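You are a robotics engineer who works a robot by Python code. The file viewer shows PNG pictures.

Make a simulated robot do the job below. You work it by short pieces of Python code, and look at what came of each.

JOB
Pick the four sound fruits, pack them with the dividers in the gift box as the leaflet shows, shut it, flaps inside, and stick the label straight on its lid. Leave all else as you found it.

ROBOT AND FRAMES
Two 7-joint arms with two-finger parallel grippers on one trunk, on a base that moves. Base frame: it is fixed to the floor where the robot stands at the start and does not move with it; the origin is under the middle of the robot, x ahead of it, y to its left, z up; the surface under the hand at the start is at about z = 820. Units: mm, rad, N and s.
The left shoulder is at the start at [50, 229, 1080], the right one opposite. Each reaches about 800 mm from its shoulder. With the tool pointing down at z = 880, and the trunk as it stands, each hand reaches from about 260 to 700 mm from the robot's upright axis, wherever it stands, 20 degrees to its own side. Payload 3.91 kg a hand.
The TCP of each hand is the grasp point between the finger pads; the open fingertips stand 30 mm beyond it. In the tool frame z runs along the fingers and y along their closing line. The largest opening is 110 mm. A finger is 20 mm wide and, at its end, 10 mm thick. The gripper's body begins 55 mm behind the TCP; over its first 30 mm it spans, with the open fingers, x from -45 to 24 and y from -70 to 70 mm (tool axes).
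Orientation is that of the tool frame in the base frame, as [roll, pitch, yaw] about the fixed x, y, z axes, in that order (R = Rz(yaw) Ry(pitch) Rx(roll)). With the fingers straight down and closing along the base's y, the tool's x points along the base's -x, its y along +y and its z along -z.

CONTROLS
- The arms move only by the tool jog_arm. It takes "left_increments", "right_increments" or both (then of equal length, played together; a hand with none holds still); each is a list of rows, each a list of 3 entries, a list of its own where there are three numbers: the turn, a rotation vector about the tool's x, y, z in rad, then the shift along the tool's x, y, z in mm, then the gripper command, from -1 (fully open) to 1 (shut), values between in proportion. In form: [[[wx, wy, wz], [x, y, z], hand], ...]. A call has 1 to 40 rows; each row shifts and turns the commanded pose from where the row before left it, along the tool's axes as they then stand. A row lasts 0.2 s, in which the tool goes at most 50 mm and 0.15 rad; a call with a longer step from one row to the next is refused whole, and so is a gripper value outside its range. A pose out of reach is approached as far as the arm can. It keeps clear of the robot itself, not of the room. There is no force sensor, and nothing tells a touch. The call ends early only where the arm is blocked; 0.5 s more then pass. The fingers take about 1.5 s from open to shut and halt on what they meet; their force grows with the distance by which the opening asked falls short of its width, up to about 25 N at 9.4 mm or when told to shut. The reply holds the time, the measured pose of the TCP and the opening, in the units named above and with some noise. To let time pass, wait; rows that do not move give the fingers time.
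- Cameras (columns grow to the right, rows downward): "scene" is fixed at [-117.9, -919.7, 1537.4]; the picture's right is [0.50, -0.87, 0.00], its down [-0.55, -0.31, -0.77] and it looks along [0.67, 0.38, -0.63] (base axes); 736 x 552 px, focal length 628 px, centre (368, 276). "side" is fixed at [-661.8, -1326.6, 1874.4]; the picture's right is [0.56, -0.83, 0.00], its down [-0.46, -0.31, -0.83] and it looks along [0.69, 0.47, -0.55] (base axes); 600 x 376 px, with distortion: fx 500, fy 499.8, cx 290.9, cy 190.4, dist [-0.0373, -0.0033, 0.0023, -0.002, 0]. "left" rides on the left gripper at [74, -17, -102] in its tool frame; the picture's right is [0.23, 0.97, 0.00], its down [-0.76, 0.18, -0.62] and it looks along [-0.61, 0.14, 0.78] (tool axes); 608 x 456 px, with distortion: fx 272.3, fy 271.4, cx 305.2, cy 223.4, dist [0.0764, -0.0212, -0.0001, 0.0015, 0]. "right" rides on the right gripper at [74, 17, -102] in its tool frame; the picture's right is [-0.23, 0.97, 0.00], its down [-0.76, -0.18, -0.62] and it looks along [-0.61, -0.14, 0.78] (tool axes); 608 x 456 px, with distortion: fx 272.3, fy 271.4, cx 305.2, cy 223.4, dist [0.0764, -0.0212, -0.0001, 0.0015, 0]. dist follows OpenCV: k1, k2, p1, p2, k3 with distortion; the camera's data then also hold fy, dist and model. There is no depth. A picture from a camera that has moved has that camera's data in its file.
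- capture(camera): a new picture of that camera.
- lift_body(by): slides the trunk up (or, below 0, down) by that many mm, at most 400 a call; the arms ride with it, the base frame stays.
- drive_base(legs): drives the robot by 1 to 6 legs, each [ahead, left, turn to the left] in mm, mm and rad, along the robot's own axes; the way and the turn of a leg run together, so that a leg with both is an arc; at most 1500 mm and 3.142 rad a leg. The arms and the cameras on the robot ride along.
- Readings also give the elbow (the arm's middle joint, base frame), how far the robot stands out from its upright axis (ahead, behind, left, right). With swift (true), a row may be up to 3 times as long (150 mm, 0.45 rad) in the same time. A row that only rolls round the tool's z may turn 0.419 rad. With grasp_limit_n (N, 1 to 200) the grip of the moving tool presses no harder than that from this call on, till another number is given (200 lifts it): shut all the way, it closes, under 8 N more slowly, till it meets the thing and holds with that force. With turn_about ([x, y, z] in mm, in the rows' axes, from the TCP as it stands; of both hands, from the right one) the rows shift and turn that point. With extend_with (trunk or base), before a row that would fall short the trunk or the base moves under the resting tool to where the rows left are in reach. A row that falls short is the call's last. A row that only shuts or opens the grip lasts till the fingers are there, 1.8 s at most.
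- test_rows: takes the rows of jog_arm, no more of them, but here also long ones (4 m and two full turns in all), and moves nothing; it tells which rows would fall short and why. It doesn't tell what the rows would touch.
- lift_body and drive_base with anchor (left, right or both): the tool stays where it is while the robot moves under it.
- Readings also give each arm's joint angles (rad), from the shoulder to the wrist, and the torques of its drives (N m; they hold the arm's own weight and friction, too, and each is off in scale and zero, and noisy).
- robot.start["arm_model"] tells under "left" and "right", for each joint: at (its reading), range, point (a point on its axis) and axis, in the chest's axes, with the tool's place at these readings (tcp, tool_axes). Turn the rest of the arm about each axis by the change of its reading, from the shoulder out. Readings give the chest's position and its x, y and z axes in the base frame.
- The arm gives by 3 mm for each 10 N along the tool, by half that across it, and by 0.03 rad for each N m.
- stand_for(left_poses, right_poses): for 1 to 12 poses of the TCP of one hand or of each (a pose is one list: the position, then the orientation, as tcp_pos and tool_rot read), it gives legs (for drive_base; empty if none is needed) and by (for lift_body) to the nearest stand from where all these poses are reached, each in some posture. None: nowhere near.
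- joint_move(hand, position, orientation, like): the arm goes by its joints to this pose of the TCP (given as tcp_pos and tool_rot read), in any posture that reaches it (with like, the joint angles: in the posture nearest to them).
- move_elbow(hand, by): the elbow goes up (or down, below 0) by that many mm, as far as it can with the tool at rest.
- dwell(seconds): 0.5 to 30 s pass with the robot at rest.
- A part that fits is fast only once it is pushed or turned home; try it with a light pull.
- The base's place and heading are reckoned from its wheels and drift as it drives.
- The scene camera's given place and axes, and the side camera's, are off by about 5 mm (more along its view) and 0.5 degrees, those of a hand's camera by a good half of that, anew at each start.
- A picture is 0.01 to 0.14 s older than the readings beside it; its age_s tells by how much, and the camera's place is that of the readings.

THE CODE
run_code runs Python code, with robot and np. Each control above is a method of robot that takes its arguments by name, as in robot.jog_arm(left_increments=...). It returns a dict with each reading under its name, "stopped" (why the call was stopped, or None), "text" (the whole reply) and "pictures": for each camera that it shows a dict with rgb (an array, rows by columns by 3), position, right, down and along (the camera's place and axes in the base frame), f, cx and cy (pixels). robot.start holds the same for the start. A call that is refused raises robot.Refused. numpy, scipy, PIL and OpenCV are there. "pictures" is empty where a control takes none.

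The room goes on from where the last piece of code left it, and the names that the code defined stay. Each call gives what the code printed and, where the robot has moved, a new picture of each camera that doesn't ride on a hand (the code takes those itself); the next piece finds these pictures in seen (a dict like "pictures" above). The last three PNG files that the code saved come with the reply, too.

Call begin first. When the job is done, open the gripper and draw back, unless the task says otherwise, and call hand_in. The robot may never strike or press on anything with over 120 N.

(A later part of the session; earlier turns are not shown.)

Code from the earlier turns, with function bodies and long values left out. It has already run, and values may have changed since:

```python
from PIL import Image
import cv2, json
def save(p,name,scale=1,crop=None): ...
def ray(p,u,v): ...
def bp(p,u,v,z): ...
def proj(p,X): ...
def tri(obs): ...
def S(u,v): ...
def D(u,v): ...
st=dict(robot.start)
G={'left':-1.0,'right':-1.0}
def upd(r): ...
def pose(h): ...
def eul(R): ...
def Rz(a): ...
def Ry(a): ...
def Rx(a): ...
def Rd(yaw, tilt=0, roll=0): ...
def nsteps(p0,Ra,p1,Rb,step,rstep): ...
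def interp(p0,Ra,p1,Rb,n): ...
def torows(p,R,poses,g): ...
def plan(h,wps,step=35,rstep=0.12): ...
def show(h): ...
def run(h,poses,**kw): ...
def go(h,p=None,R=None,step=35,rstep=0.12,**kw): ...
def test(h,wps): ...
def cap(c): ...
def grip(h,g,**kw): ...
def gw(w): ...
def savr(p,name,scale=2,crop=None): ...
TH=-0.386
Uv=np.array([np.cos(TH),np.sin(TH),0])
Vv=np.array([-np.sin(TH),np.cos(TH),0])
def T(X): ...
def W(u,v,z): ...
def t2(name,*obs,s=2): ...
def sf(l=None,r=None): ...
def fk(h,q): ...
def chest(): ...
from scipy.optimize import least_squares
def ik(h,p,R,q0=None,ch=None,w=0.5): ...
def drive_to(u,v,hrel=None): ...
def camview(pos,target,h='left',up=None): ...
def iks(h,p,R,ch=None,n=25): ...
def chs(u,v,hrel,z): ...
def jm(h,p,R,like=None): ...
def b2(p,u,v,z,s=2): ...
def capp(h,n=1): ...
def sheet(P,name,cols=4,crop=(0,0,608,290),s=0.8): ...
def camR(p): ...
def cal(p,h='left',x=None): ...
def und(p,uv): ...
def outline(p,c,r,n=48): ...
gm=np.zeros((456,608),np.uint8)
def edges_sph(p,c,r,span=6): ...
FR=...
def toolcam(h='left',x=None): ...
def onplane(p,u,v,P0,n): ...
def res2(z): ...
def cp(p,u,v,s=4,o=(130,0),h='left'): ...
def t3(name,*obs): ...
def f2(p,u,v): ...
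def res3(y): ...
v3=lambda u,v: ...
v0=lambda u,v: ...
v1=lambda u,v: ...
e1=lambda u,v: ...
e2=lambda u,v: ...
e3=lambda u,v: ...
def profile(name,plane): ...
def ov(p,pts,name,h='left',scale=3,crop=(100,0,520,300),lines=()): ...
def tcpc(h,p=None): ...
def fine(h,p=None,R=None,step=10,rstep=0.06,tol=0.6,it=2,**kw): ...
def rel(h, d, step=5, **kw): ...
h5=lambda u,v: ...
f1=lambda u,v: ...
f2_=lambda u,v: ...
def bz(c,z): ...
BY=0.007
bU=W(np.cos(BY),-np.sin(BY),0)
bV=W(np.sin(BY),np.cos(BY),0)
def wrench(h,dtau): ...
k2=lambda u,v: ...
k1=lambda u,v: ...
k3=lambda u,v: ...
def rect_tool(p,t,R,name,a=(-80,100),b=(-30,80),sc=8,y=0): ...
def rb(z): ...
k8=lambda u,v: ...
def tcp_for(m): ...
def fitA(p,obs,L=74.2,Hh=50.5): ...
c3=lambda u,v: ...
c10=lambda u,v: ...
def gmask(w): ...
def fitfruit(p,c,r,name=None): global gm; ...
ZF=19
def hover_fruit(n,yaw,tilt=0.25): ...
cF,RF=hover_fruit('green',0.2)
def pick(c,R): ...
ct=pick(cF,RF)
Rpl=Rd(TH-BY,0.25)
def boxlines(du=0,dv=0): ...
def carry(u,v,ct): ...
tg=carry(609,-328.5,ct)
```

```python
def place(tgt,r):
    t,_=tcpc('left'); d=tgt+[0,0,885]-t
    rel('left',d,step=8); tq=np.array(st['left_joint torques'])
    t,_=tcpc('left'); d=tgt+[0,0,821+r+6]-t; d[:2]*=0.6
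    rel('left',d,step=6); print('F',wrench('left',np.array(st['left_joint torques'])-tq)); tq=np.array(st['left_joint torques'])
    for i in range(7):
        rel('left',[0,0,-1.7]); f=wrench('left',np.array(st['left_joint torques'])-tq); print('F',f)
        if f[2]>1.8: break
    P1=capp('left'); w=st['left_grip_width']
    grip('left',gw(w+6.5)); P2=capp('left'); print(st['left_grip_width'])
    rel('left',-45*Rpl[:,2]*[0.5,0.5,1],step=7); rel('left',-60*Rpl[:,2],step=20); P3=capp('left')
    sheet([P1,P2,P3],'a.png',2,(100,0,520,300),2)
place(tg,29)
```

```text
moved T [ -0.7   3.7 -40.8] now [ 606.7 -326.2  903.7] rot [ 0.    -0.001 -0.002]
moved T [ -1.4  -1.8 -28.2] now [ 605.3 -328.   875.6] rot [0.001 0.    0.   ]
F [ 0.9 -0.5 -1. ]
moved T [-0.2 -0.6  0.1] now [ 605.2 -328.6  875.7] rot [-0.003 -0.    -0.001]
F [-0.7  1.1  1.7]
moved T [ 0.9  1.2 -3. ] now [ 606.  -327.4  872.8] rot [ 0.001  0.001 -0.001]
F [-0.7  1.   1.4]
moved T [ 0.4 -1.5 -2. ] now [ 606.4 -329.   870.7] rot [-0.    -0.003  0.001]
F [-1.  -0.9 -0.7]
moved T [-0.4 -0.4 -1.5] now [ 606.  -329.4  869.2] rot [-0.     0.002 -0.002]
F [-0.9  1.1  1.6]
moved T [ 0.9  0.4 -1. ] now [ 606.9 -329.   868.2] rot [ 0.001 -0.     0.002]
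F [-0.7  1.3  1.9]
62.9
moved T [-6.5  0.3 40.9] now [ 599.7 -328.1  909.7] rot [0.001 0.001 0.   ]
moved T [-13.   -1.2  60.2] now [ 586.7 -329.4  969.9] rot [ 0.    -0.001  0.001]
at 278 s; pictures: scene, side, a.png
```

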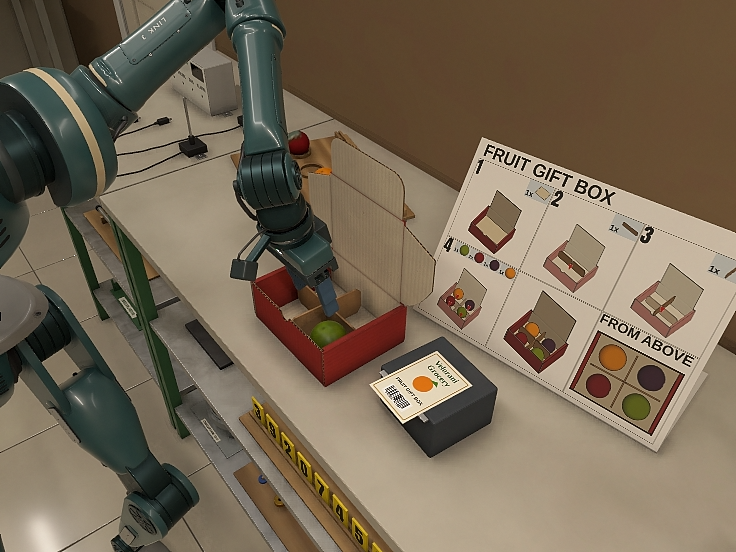

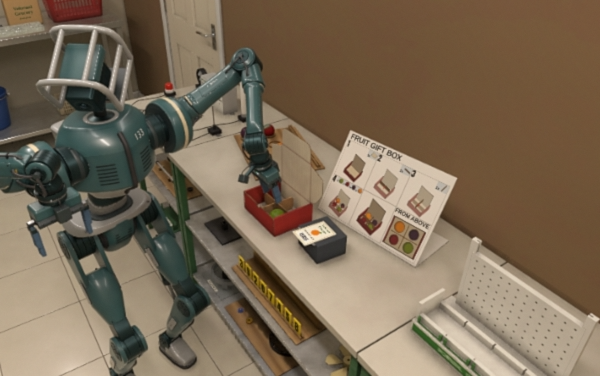

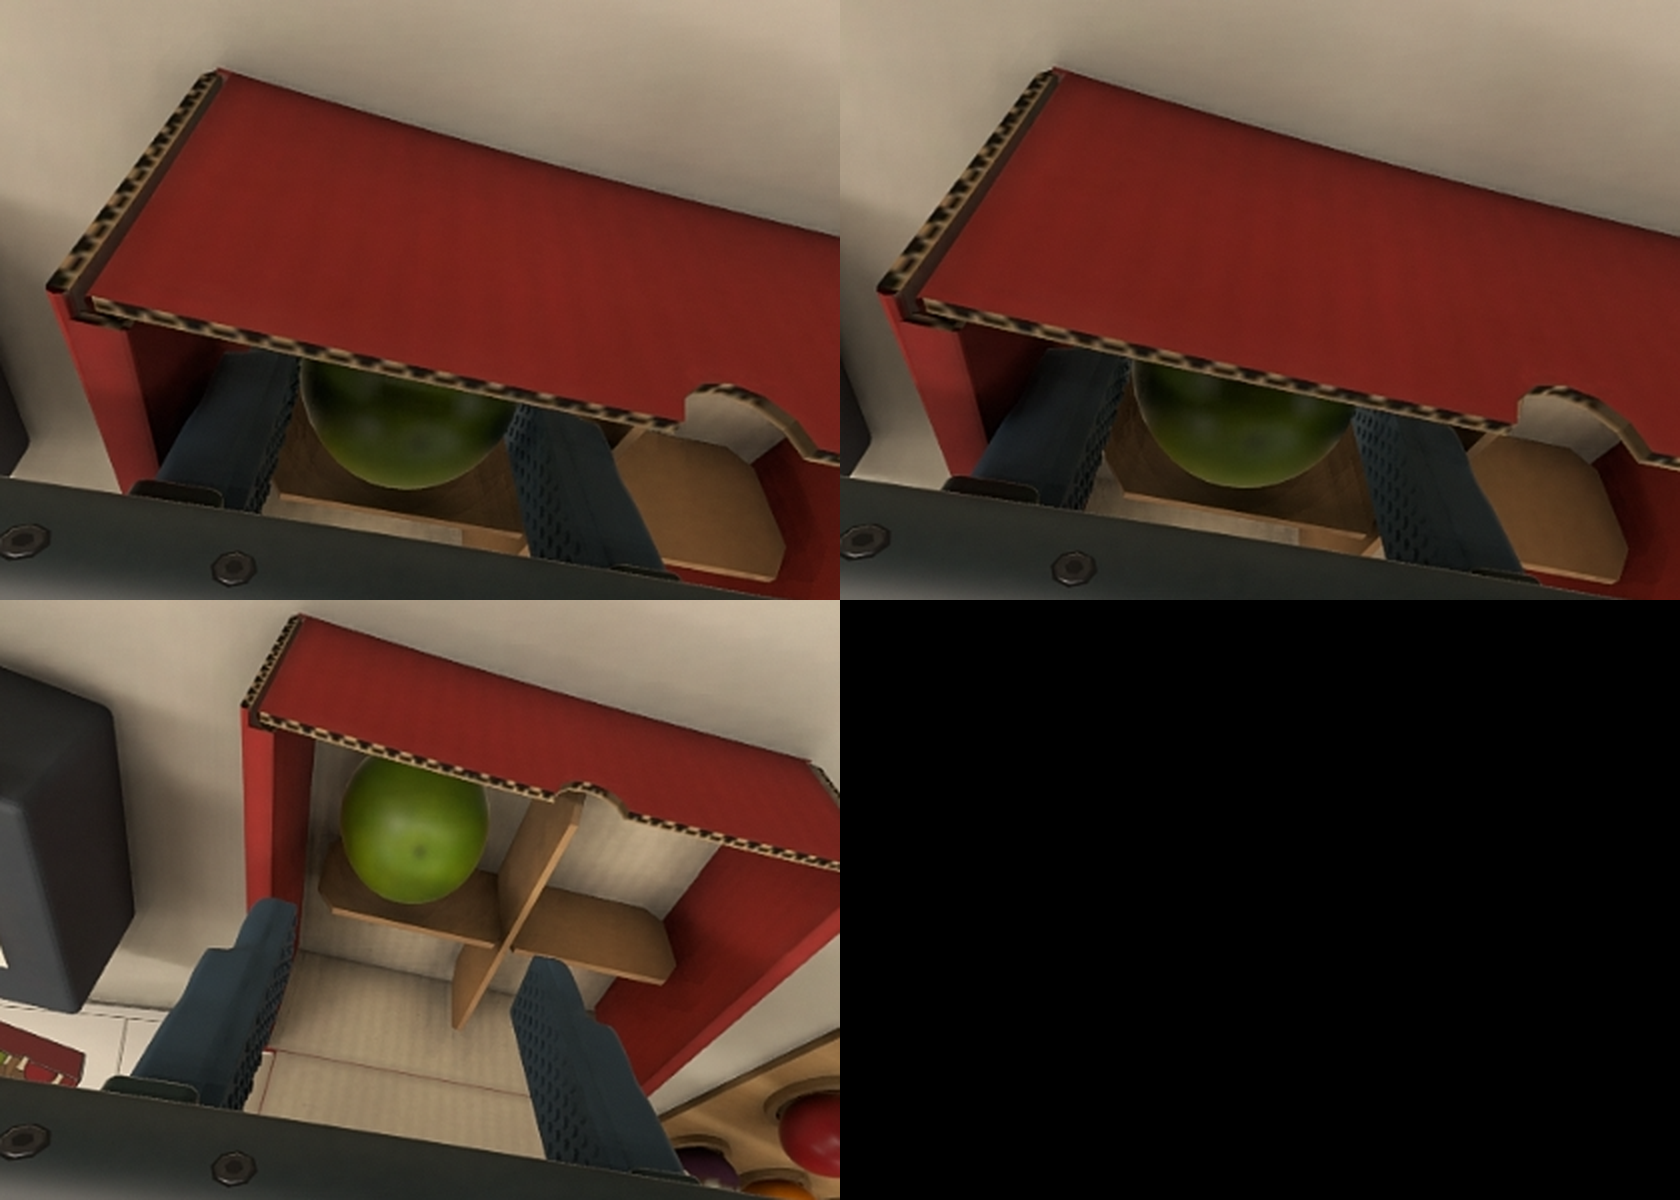

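```python
def to_tray():
    G['left']=gw(78)
    run('left',plan('left',[(W(605,-280,1100),Rd(TH+0.2,0.05)),(W(660,-220,1185),Rd(TH+0.2,0.0)),(W(800,-30,1185),Rd(TH+0.2,0.05))]))
to_tray(); go('left',W(770,0,1060),Rd(TH+0.2,0.1)); show('left')
cF,RF=hover_fruit('red',0.2,0.15); print(T(st['left_elbow']))
```

```text
off by [4.9 4.3 0.8] 0.007
  off by [-4.1 -1.6 -0.4] 0.007
left pos [ 709.2 -291.5 1059.6] z [ 0.103 -0.022 -0.994] y [ 0.188  0.982 -0.003] w 77.9 q [ 1.22  2.48 -1.17  2.01 -1.34  1.57 -2.  ] chest 1139.9
every row is in reach
left pos [ 681.3 -295.7  948.9] z [ 0.141 -0.024 -0.99 ] y [0.187 0.982 0.003] w 77.9 q [ 1.26  2.45 -1.52  2.2  -1.61  1.28 -1.81] chest 1139.7
fruit [755.3 -15.6 855.7] 45 0.37 free z [754.4 -16.1 857.3]
[ 562.5  226.2 1209.1]
at 285 s; pictures: scene, side, a.png
```

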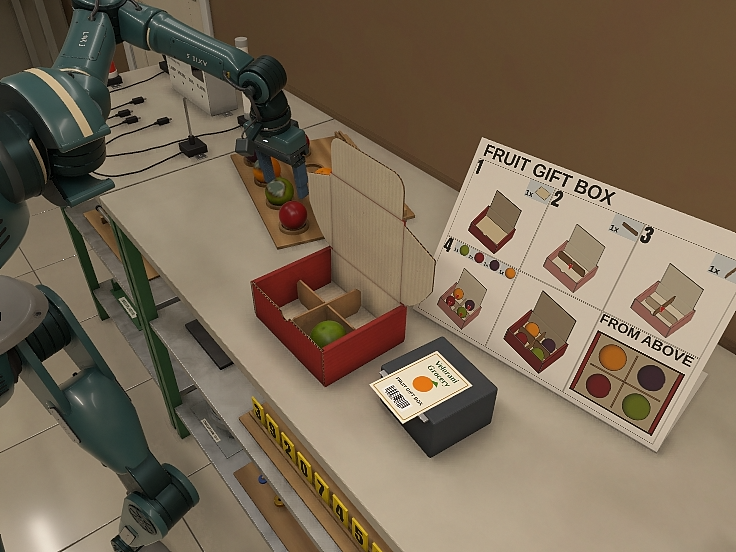

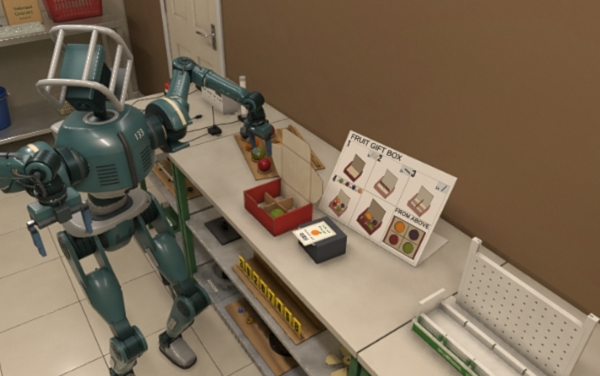

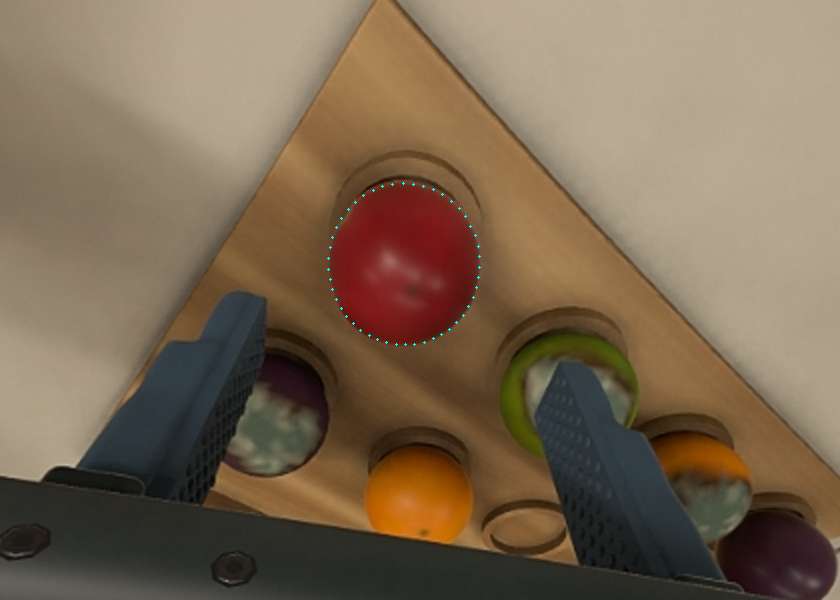

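```python
ct=pick(cF,RF); Image.open('a.png').save('b.png')
def carry(u,v,ct,first=()):
    tgt=W(u,v,0)-Rpl@[ct[0],0,ct[2]]
    run('left',plan('left',list(first)+[(W(800,-30,1190),Rd(TH+0.2,0.05)),(W(630,-250,1190),Rd(TH+0.1,0.05)),(W(615,min(v,-260),1080),Rd(TH,0.1)),(tgt+[0,0,980],Rpl)],step=30))
    fine('left',tgt+[0,0,925],Rpl,it=1); show('left')
    P=capp('left'); ov(P,[],'a.png',lines=boxlines(),crop=(40,0,570,300),scale=2.6); return tgt
tg=carry(610,-241,ct,[(W(775,0,1080),Rd(TH+0.2,0.1))])
```

```text
fine err T [-0.8 -0.6  0.7] [ 0.003 -0.002 -0.001] k 1
width 51.6
in tool [-2.553 -0.391 18.47 ]
moved T [ 1.4 -1.3 31.2] now [751.4 -17.6 904.7] rot [ 0.001 -0.001  0.001]
moved T [ 1.1  0.7 60. ] now [752.5 -16.9 964.8] rot [-0.002 -0.001 -0.001]
width 51.3
fine err T [-0.2 -0.5 -0.2] [ 0.003 -0.002  0.003] k 1
left pos [ 469.3 -452.1  941.8] z [ 0.23  -0.099 -0.968] y [ 0.386  0.923 -0.003] w 51.1 q [-0.2   2.2  -0.14  2.39 -1.61  1.02 -0.89] chest 1141.4
at 301 s; pictures: scene, side, b.png, a.png
```

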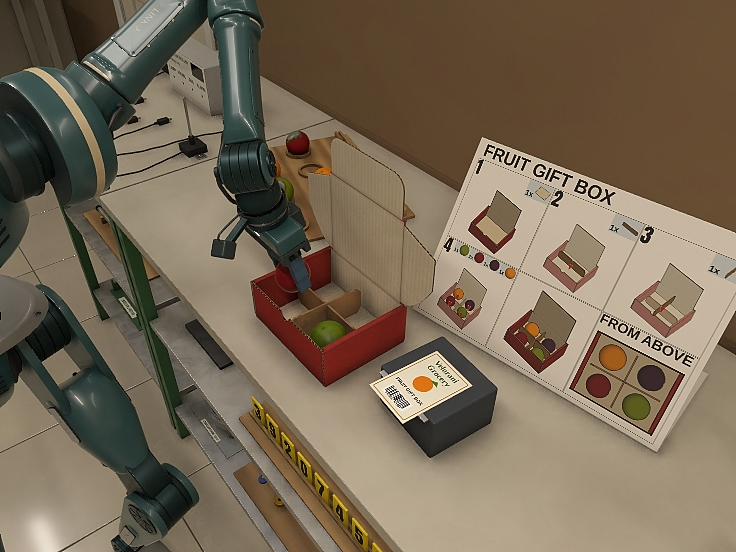

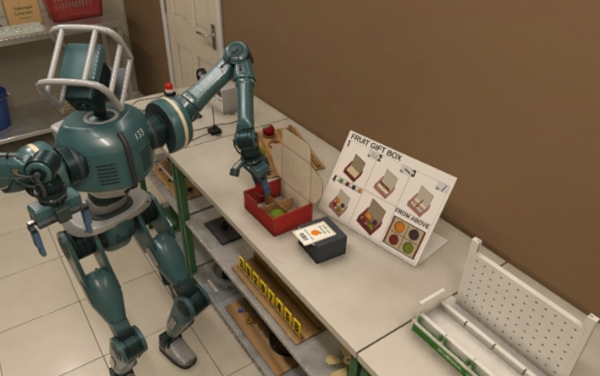

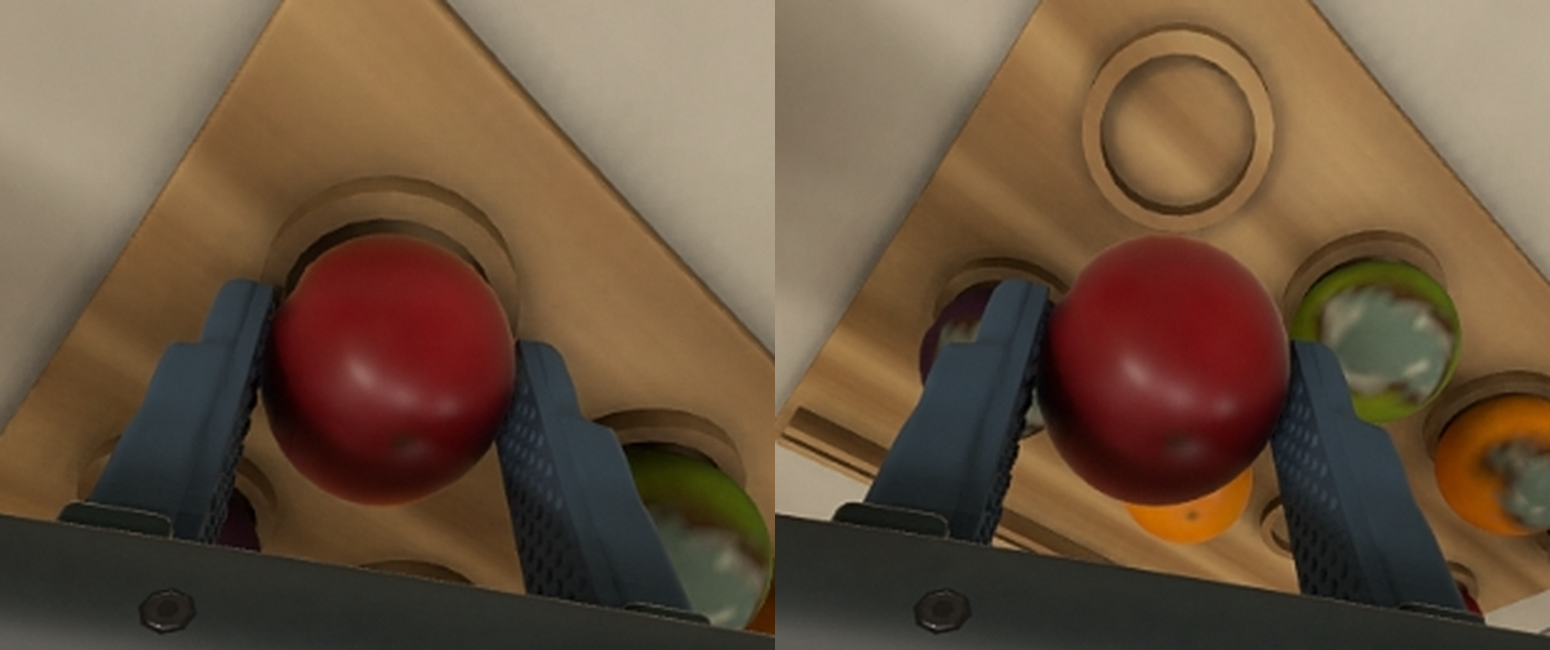

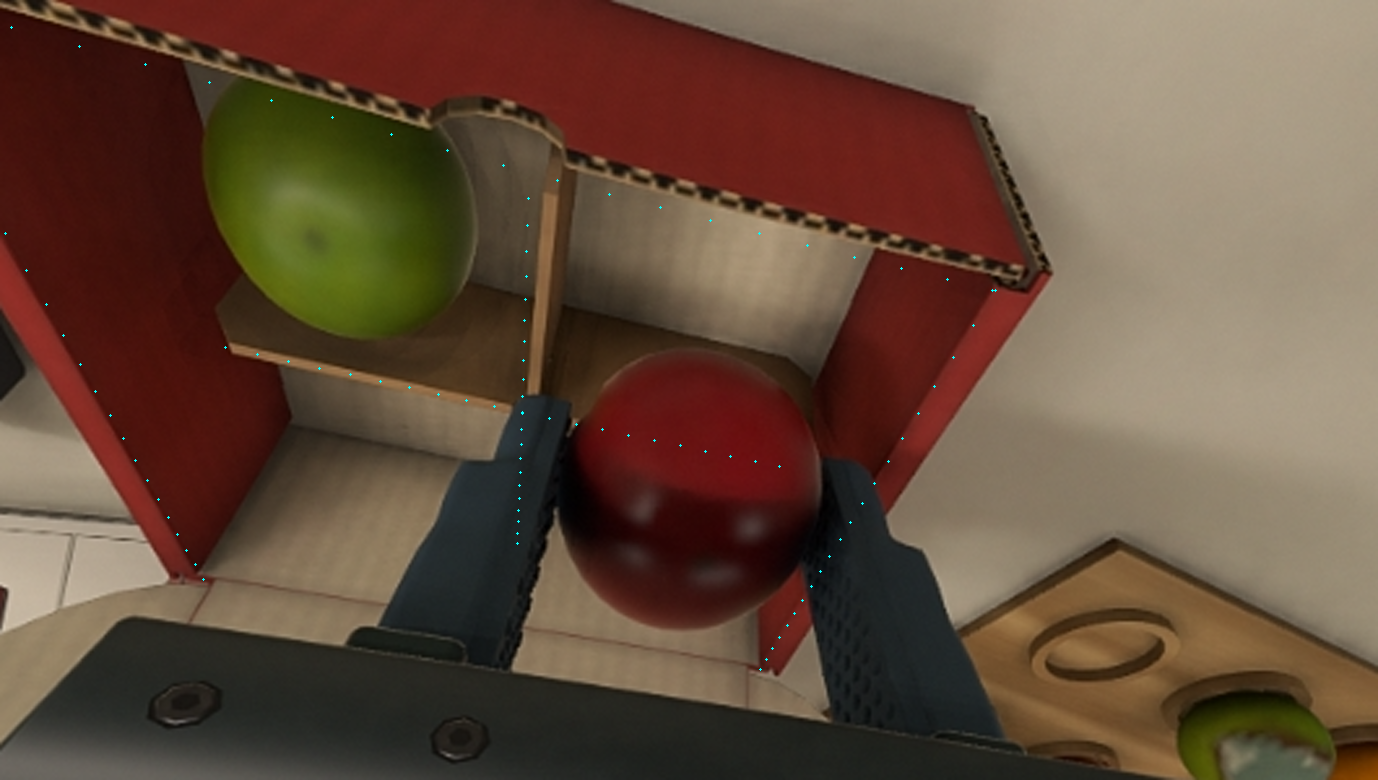

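```python
place(tg+2*Vv,30)
```

```text
moved T [  0.9   3.3 -39.7] now [ 603.5 -238.3  902.4] rot [ 0.002 -0.    -0.001]
moved T [ -0.7   1.5 -29.2] now [ 602.8 -236.7  873.2] rot [-0.    -0.001  0.002]
F [ 0.5 -0.2  1. ]
moved T [ 1.  -1.6 -1.6] now [ 603.8 -238.3  871.6] rot [-0.002  0.002 -0.001]
F [ 0.1  0.3 -0.6]
moved T [-0.8  0.5 -0.6] now [ 603.1 -237.8  871. ] rot [ 0.    -0.     0.001]
F [ 0.3  0.1 -0.1]
moved T [ 0.8 -0.2  0.2] now [ 603.8 -238.   871.2] rot [ 0.001 -0.001 -0.001]
F [ 0.4 -0.5 -1.3]
moved T [ 0.4 -0.5 -0.5] now [ 604.2 -238.5  870.7] rot [-0.002 -0.003  0.   ]
F [1.2 0.3 3. ]
57.4
moved T [-3.9 -0.7 43.1] now [ 599.3 -239.3  911.4] rot [0.001 0.001 0.003]
moved T [-16.3   0.5  59.3] now [ 583.1 -238.8  970.7] rot [-0.002  0.001  0.   ]
at 311 s; pictures: scene, side, a.png
```

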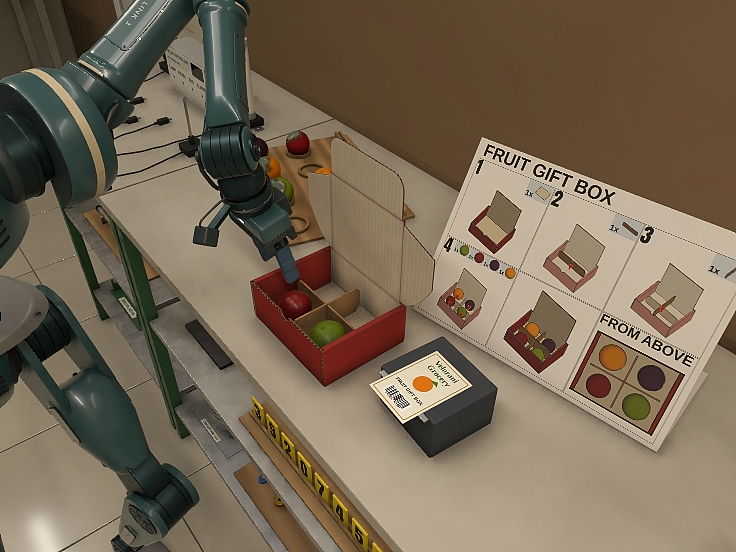

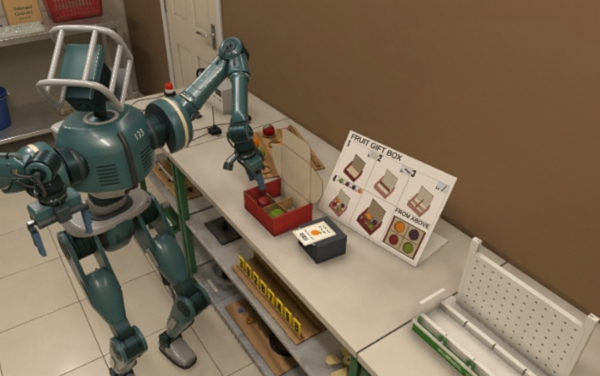

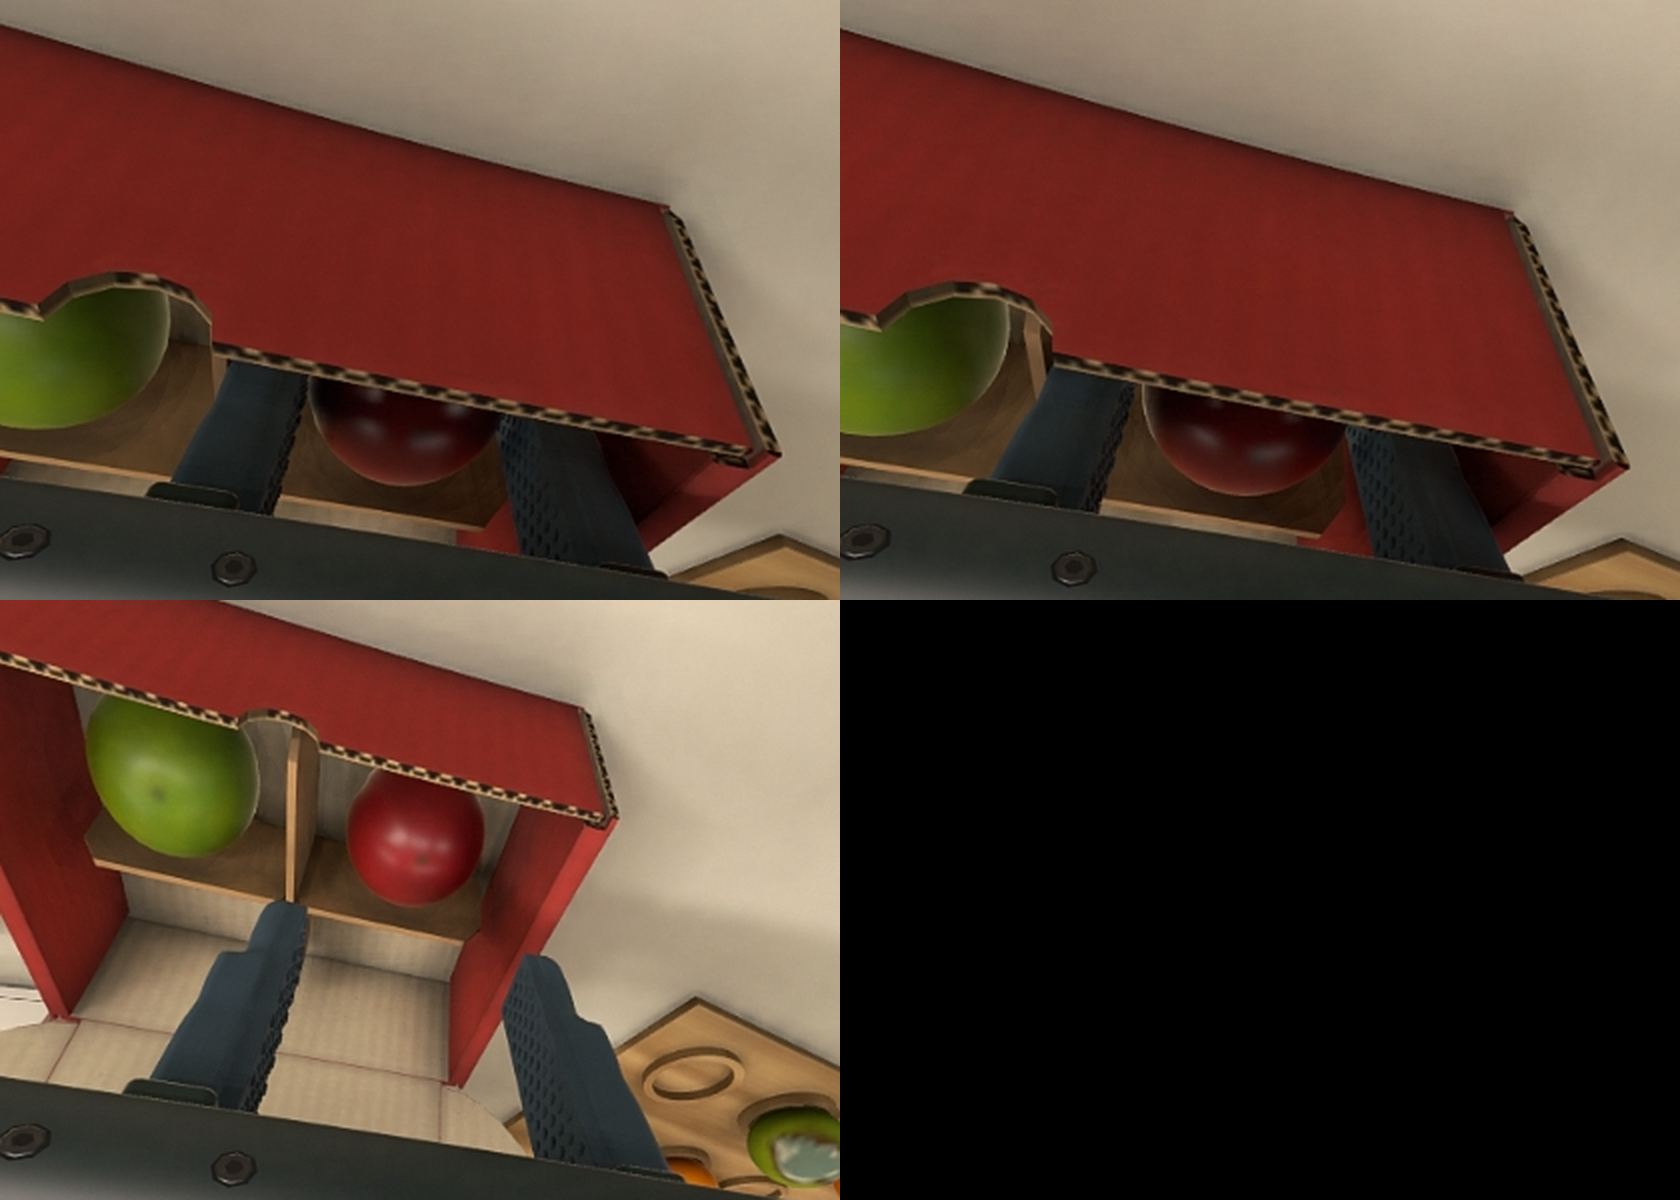

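```python
to_tray(); go('left',W(830,120,1060),Rd(TH+0.6,0.2)); show('left')
for yw,tl in [(0.2,0.25),(0.8,0.25),(1.0,0.3),(1.2,0.4)]:
    R=Rd(TH+yw,tl); p=FR['plum'][0]-ZF*R[:,2]
    q,e,pts=ik('left',p,R); print(yw,tl,q.round(2),round(e,1),T(pts[3]),test('left',[(p-75*R[:,2],R),(p,R)]))
```

```text
left pos [ 815.7 -202.8 1059.9] z [ 0.202  0.04  -0.979] y [-0.207  0.978 -0.003] w 78.3 q [ 1.22  2.56 -1.3   1.71 -1.46  1.51 -2.  ] chest 1139.1
0.2 0.25 [ 1.15  2.54 -2.07  1.46 -1.13  0.68 -2.88] 0.0 [ 539.   233.9 1229.8] left hand would fall short: row 1, 2 (row 1: joint 2, 6 at its end (1 is at the shoulder); short by 80.0 mm and 0.175 rad; another posture of the arm reaches the last pose; with extend_with the robot looks for a place from which the rows are in reach)
0.8 0.25 [ 1.27  2.54 -1.98  1.48 -1.48  0.91 -2.05] 0.0 [ 537.9  241.9 1204.3] left hand would fall short: row 1, 2 (row 1: joint 2, 6 at its end (1 is at the shoulder); short by 53.0 mm and 0.07 rad; another posture of the arm reaches the last pose; with extend_with the robot looks for a place from which the rows are in reach)
1.0 0.3 [ 1.32  2.54 -1.95  1.5  -1.64  1.   -1.76] 0.0 [ 537.5  244.7 1192.2] left hand would fall short: row 1, 2 (row 1: joint 2, 6 at its end (1 is at the shoulder); short by 47.0 mm and 0.122 rad; another posture of the arm reaches the last pose; with extend_with the robot looks for a place from which the rows are in reach)
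1.2 0.4 [ 1.44  2.54 -1.91  1.54 -1.88  1.17 -1.46] 0.0 [ 536.8  249.1 1163.9] left hand would fall short: row 1, 2 (row 1: joint 2, 6 at its end (1 is at the shoulder); short by 32.0 mm and 0.122 rad; another posture of the arm reaches the last pose; with extend_with the robot looks for a place from which the rows are in reach)
at 317 s; pictures: scene, side
```

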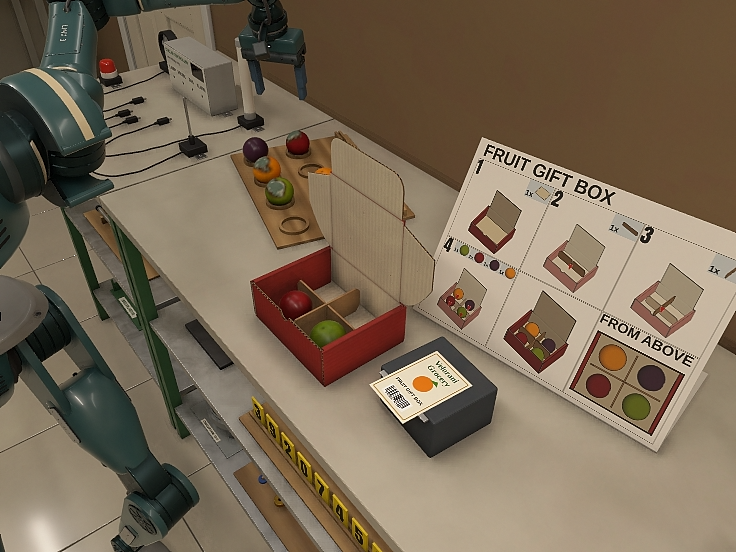

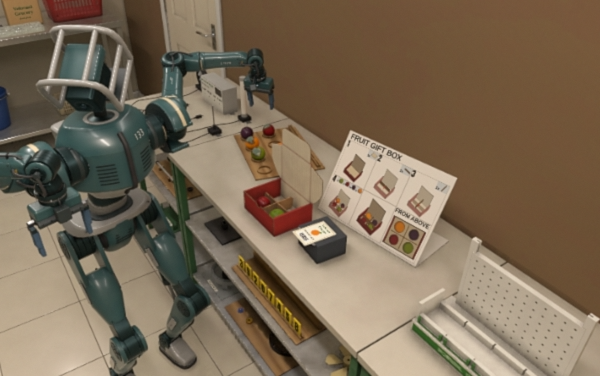

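```python
r=drive_to(168,100); show('left')
cF,RF=hover_fruit('plum',0.3,0.25); print(T(st['left_elbow']))
```

```text
base T [172.8  98.7   0. ] -1.352
left pos [ 866.6  -81.8 1059. ] z [ 0.202  0.04  -0.979] y [-0.207  0.978 -0.003] w 78.3 q [ 1.22  2.56 -1.3   1.71 -1.46  1.51 -2.  ] chest 1139.5
left hand would fall short: row 1, 2 (row 1: joint 2, 6 at its end (1 is at the shoulder); short by 21.0 mm and 0.052 rad; another posture of the arm reaches the last pose; with extend_with the robot looks for a place from which the rows are in reach)
  off by [ 2.9 -1.6 23.2] 0.05
left pos [852.  -73.9 969.6] z [ 0.233 -0.002 -0.972] y [0.036 0.999 0.006] w 78.3 q [ 2.21  2.56 -1.44  1.86 -2.21  2.   -2.41] chest 1139.2
fruit [835.4 258.1 855.3] 43 0.4 free z [835.9 258.4 854.3]
[541.6 337.8 993.9]
at 320 s; pictures: scene, side, a.png
```

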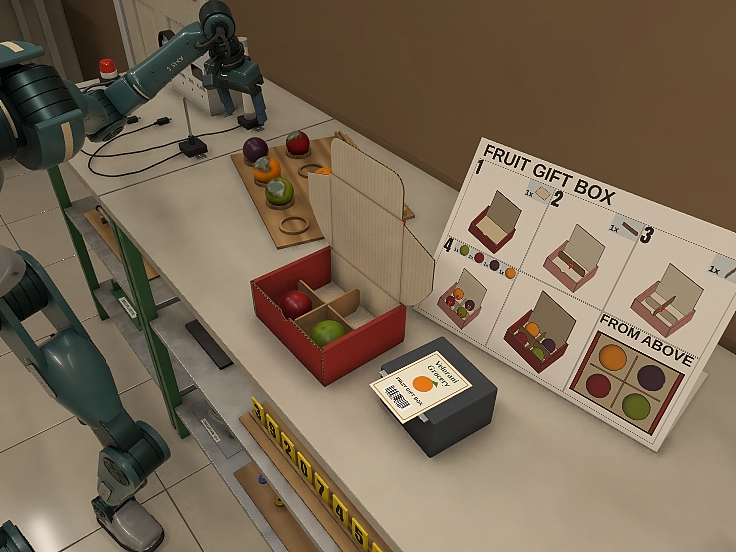

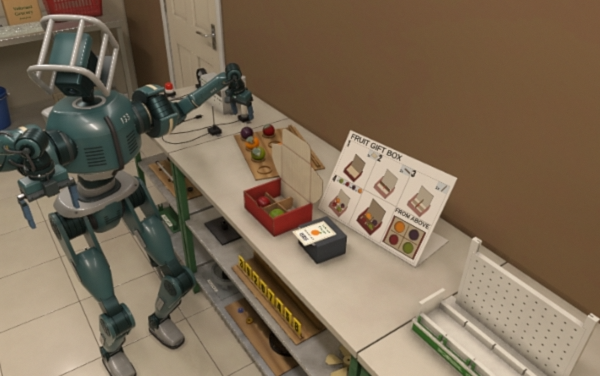

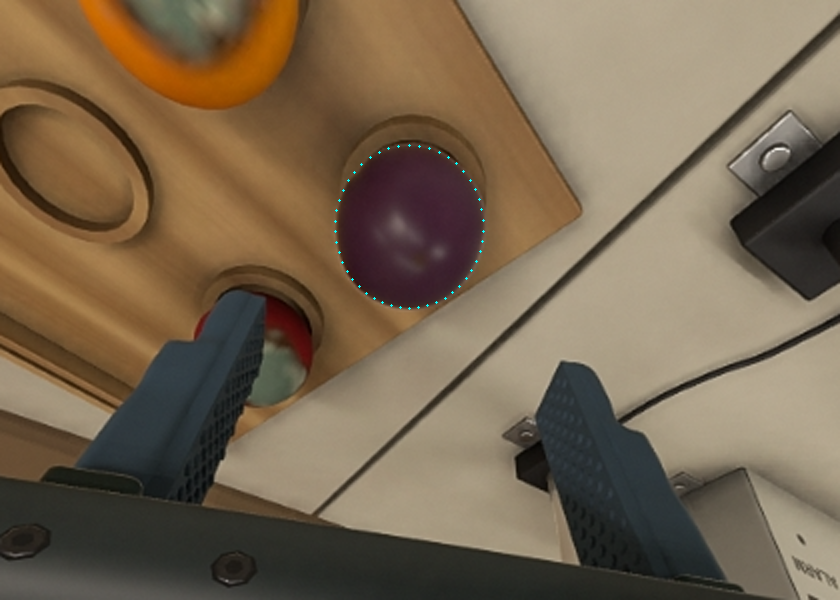

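```python
go('left',W(830,170,1020),Rd(TH+0.4,0.2)); show('left'); print(T(st['left_elbow']))
upd(robot.move_elbow(hand='left',by=150)); show('left'); print(T(st['left_elbow']))
r=drive_to(168,200); show('left')
def sgo(h,wps,step=30,**kw):
    wps=[(np.array(p,float),R) for p,R in wps]
    tx=test(h,wps)
    if 'every row' not in tx: raise Exception(tx)
    return run(h,plan(h,wps,step),**kw)
def hover_fruit(n,yaw,tilt=0.25):
    R=Rd(TH+yaw,tilt); c=FR[n][0]; p=c-ZF*R[:,2]
    tx=test('left',[(p-75*R[:,2],R),(p,R)])
    if 'every row' not in tx: raise Exception(tx)
    go('left',p-75*R[:,2],R,step=30); P=capp('left'); show('left')
    c=fitfruit(P,c,FR[n][1],'a.png'); return c,R
cF,RF=hover_fruit('plum',0.3,0.25); print(T(st['left_elbow']))
```

```text
left pos [ 833.6 -155.9 1018.7] z [ 0.202 -0.003 -0.979] y [-0.013  1.    -0.005] w 78.3 q [ 2.03  2.33 -1.44  1.85 -1.98  2.01 -2.05] chest 1141.6
[ 599.4  329.1 1054.3]
left pos [ 833.8 -155.9 1019.1] z [ 0.204 -0.001 -0.979] y [-0.014  1.    -0.004] w 78.3 q [ 1.31  2.42 -1.35  1.84 -1.56  1.49 -1.94] chest 1139.9
[ 572.6  355.7 1201.1]
base T [163.9 200.4   0. ] -1.358
left pos [ 866.4  -61.6 1017.9] z [ 0.203 -0.001 -0.979] y [-0.013  1.    -0.004] w 78.3 q [ 1.32  2.42 -1.35  1.84 -1.56  1.49 -1.94] chest 1140.3
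left pos [847.1 -72.1 947.4] z [ 0.248 -0.019 -0.969] y [0.088 0.996 0.003] w 78.3 q [ 1.35  2.42 -1.56  1.97 -1.71  1.3  -1.89] chest 1137.6
fruit [836.3 258.5 855.3] 43 0.33 free z [836.1 258.4 855.6]
[ 568.5  459.2 1185.9]
at 326 s; pictures: scene, side, a.png
```

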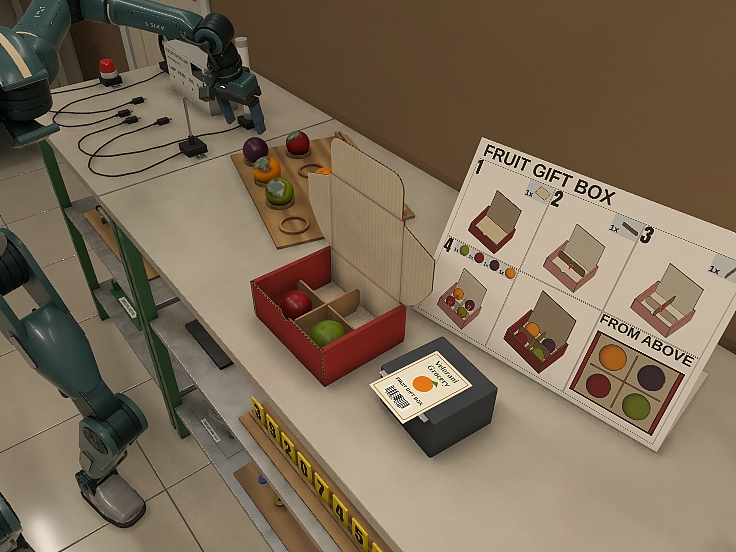

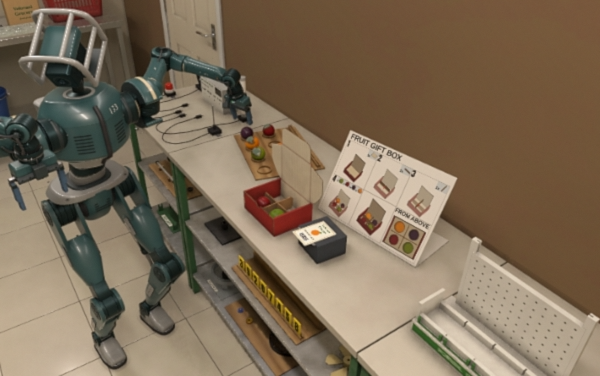

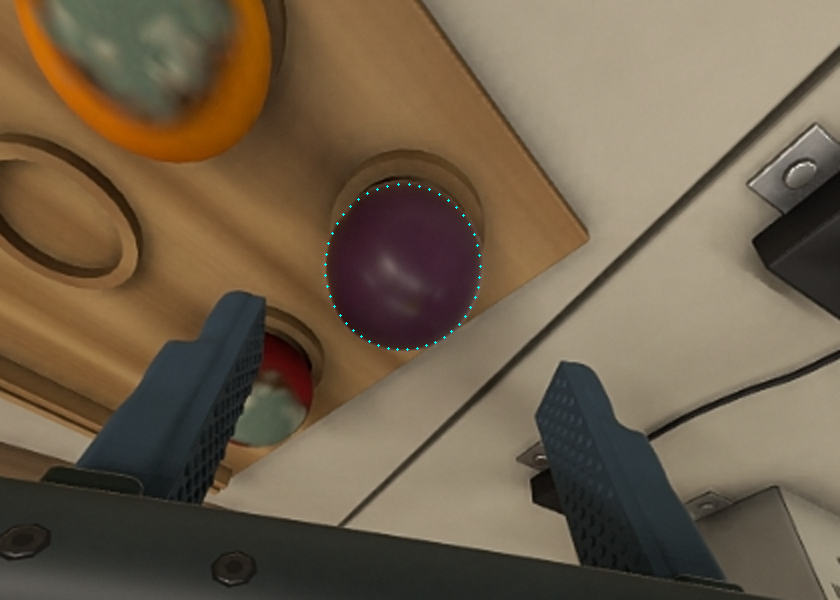

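```python
ct=pick(cF,RF); Image.open('a.png').save('b.png')
sgo('left',[(W(820,240,1120),Rd(TH+0.2,0.1))])
r=drive_to(168,-30); show('left')
def carry(u,v,ct,first=(),zh=935):
    tgt=W(u,v,0)-Rpl@[ct[0],0,ct[2]]
    sgo('left',list(first)+[(W(800,-30,1190),Rd(TH+0.2,0.05)),(W(630,-250,1190),Rd(TH+0.1,0.05)),(W(615,min(v,-260),1080),Rd(TH,0.1)),(tgt-15*Uv+[0,0,990],Rpl)])
    fine('left',tgt+[0,0,zh],Rpl,it=1); show('left')
    P=capp('left'); ov(P,[],'a.png',lines=boxlines(),crop=(40,0,570,300),scale=2.6); return tgt
tg=carry(676,-328.5,ct)
```

```text
fine err T [ 1.2 -0.1  0.8] [-0.001 -0.001  0.004] k 1
width 54.2
in tool [ 1.148  0.43  19.433]
moved T [-1.   0.1 30.8] now [831.9 257.  905.1] rot [-0.002  0.001 -0.001]
moved T [-1.  -1.1 60.9] now [830.9 255.9 966.1] rot [ 0.002 -0.001  0.001]
width 54.1
  off by [ 1.4  3.2 -1.9] 0.008
base T [170.  -30.9   0. ] -1.353
left pos [ 768.1 -304.9 1118.1] z [ 0.099 -0.026 -0.995] y [ 0.184  0.983 -0.008] w 54.1 q [ 1.22  2.34 -1.02  1.69 -1.37  1.76 -2.15] chest 1148.6
fine err T [-0.8 -0.2  0.2] [ 0.001 -0.001  0.001] k 1
left pos [ 499.  -556.7  954.7] z [ 0.229 -0.097 -0.969] y [ 0.384  0.923 -0.002] w 54.1 q [-0.45  2.3   0.02  1.98 -1.36  0.97 -1.21] chest 1140.1
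at 345 s; pictures: scene, side, b.png, a.png
```

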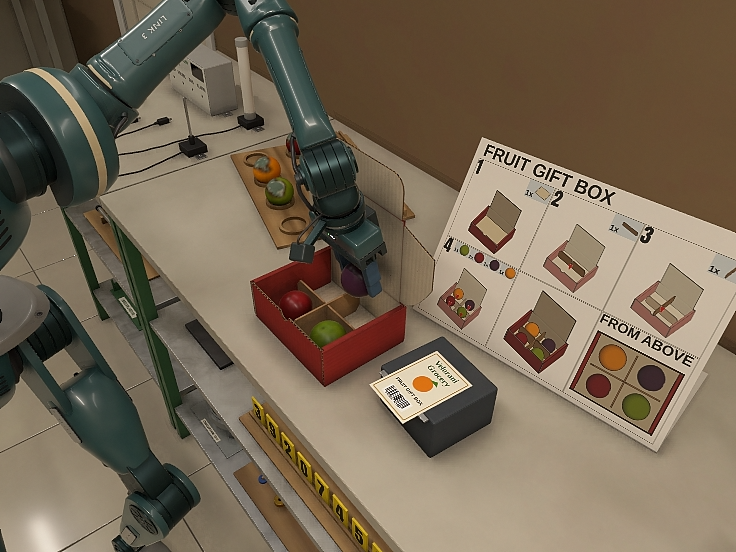

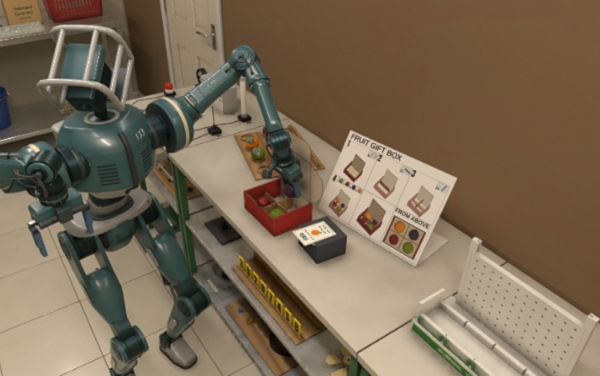

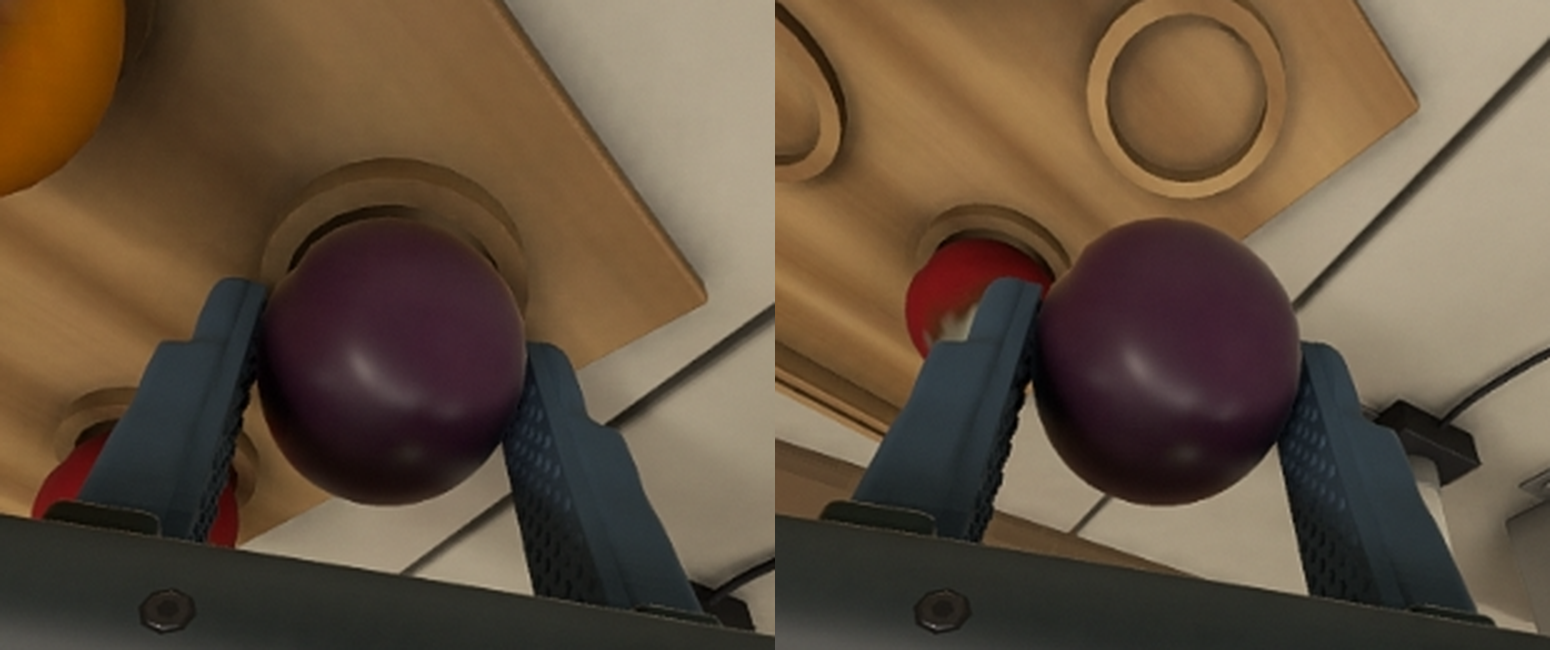

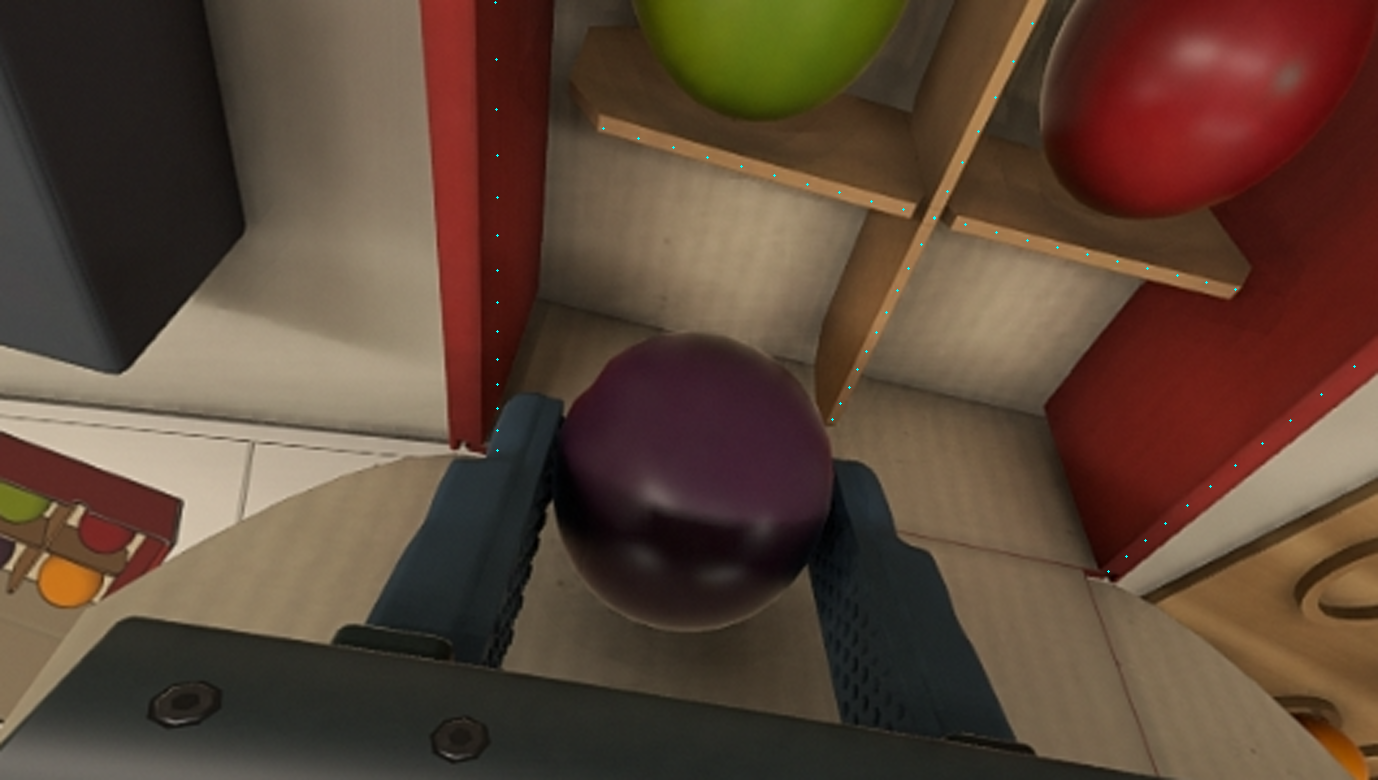

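```python
place(tg-2.7*Vv+1.0*Uv,29.5)
```

```text
moved T [  1.8  -0.8 -48.8] now [ 673.2 -329.6  905.5] rot [-0.001  0.    -0.   ]
moved T [ -0.6  -2.9 -32.3] now [ 672.6 -332.5  873.2] rot [ 0.001  0.    -0.001]
F [-0.2 -0.8 -0.9]
moved T [ 0.6  2.2 -0.6] now [ 673.2 -330.3  872.5] rot [0.001 0.002 0.001]
F [-0.4  1.9  2.8]
60.2
moved T [-5.6 -1.5 44.1] now [ 667.6 -331.9  916.6] rot [ 0.    -0.002  0.   ]
moved T [-14.9   0.7  56.9] now [ 652.6 -331.2  973.5] rot [-0.001 -0.001  0.001]
at 354 s; pictures: scene, side, a.png
```

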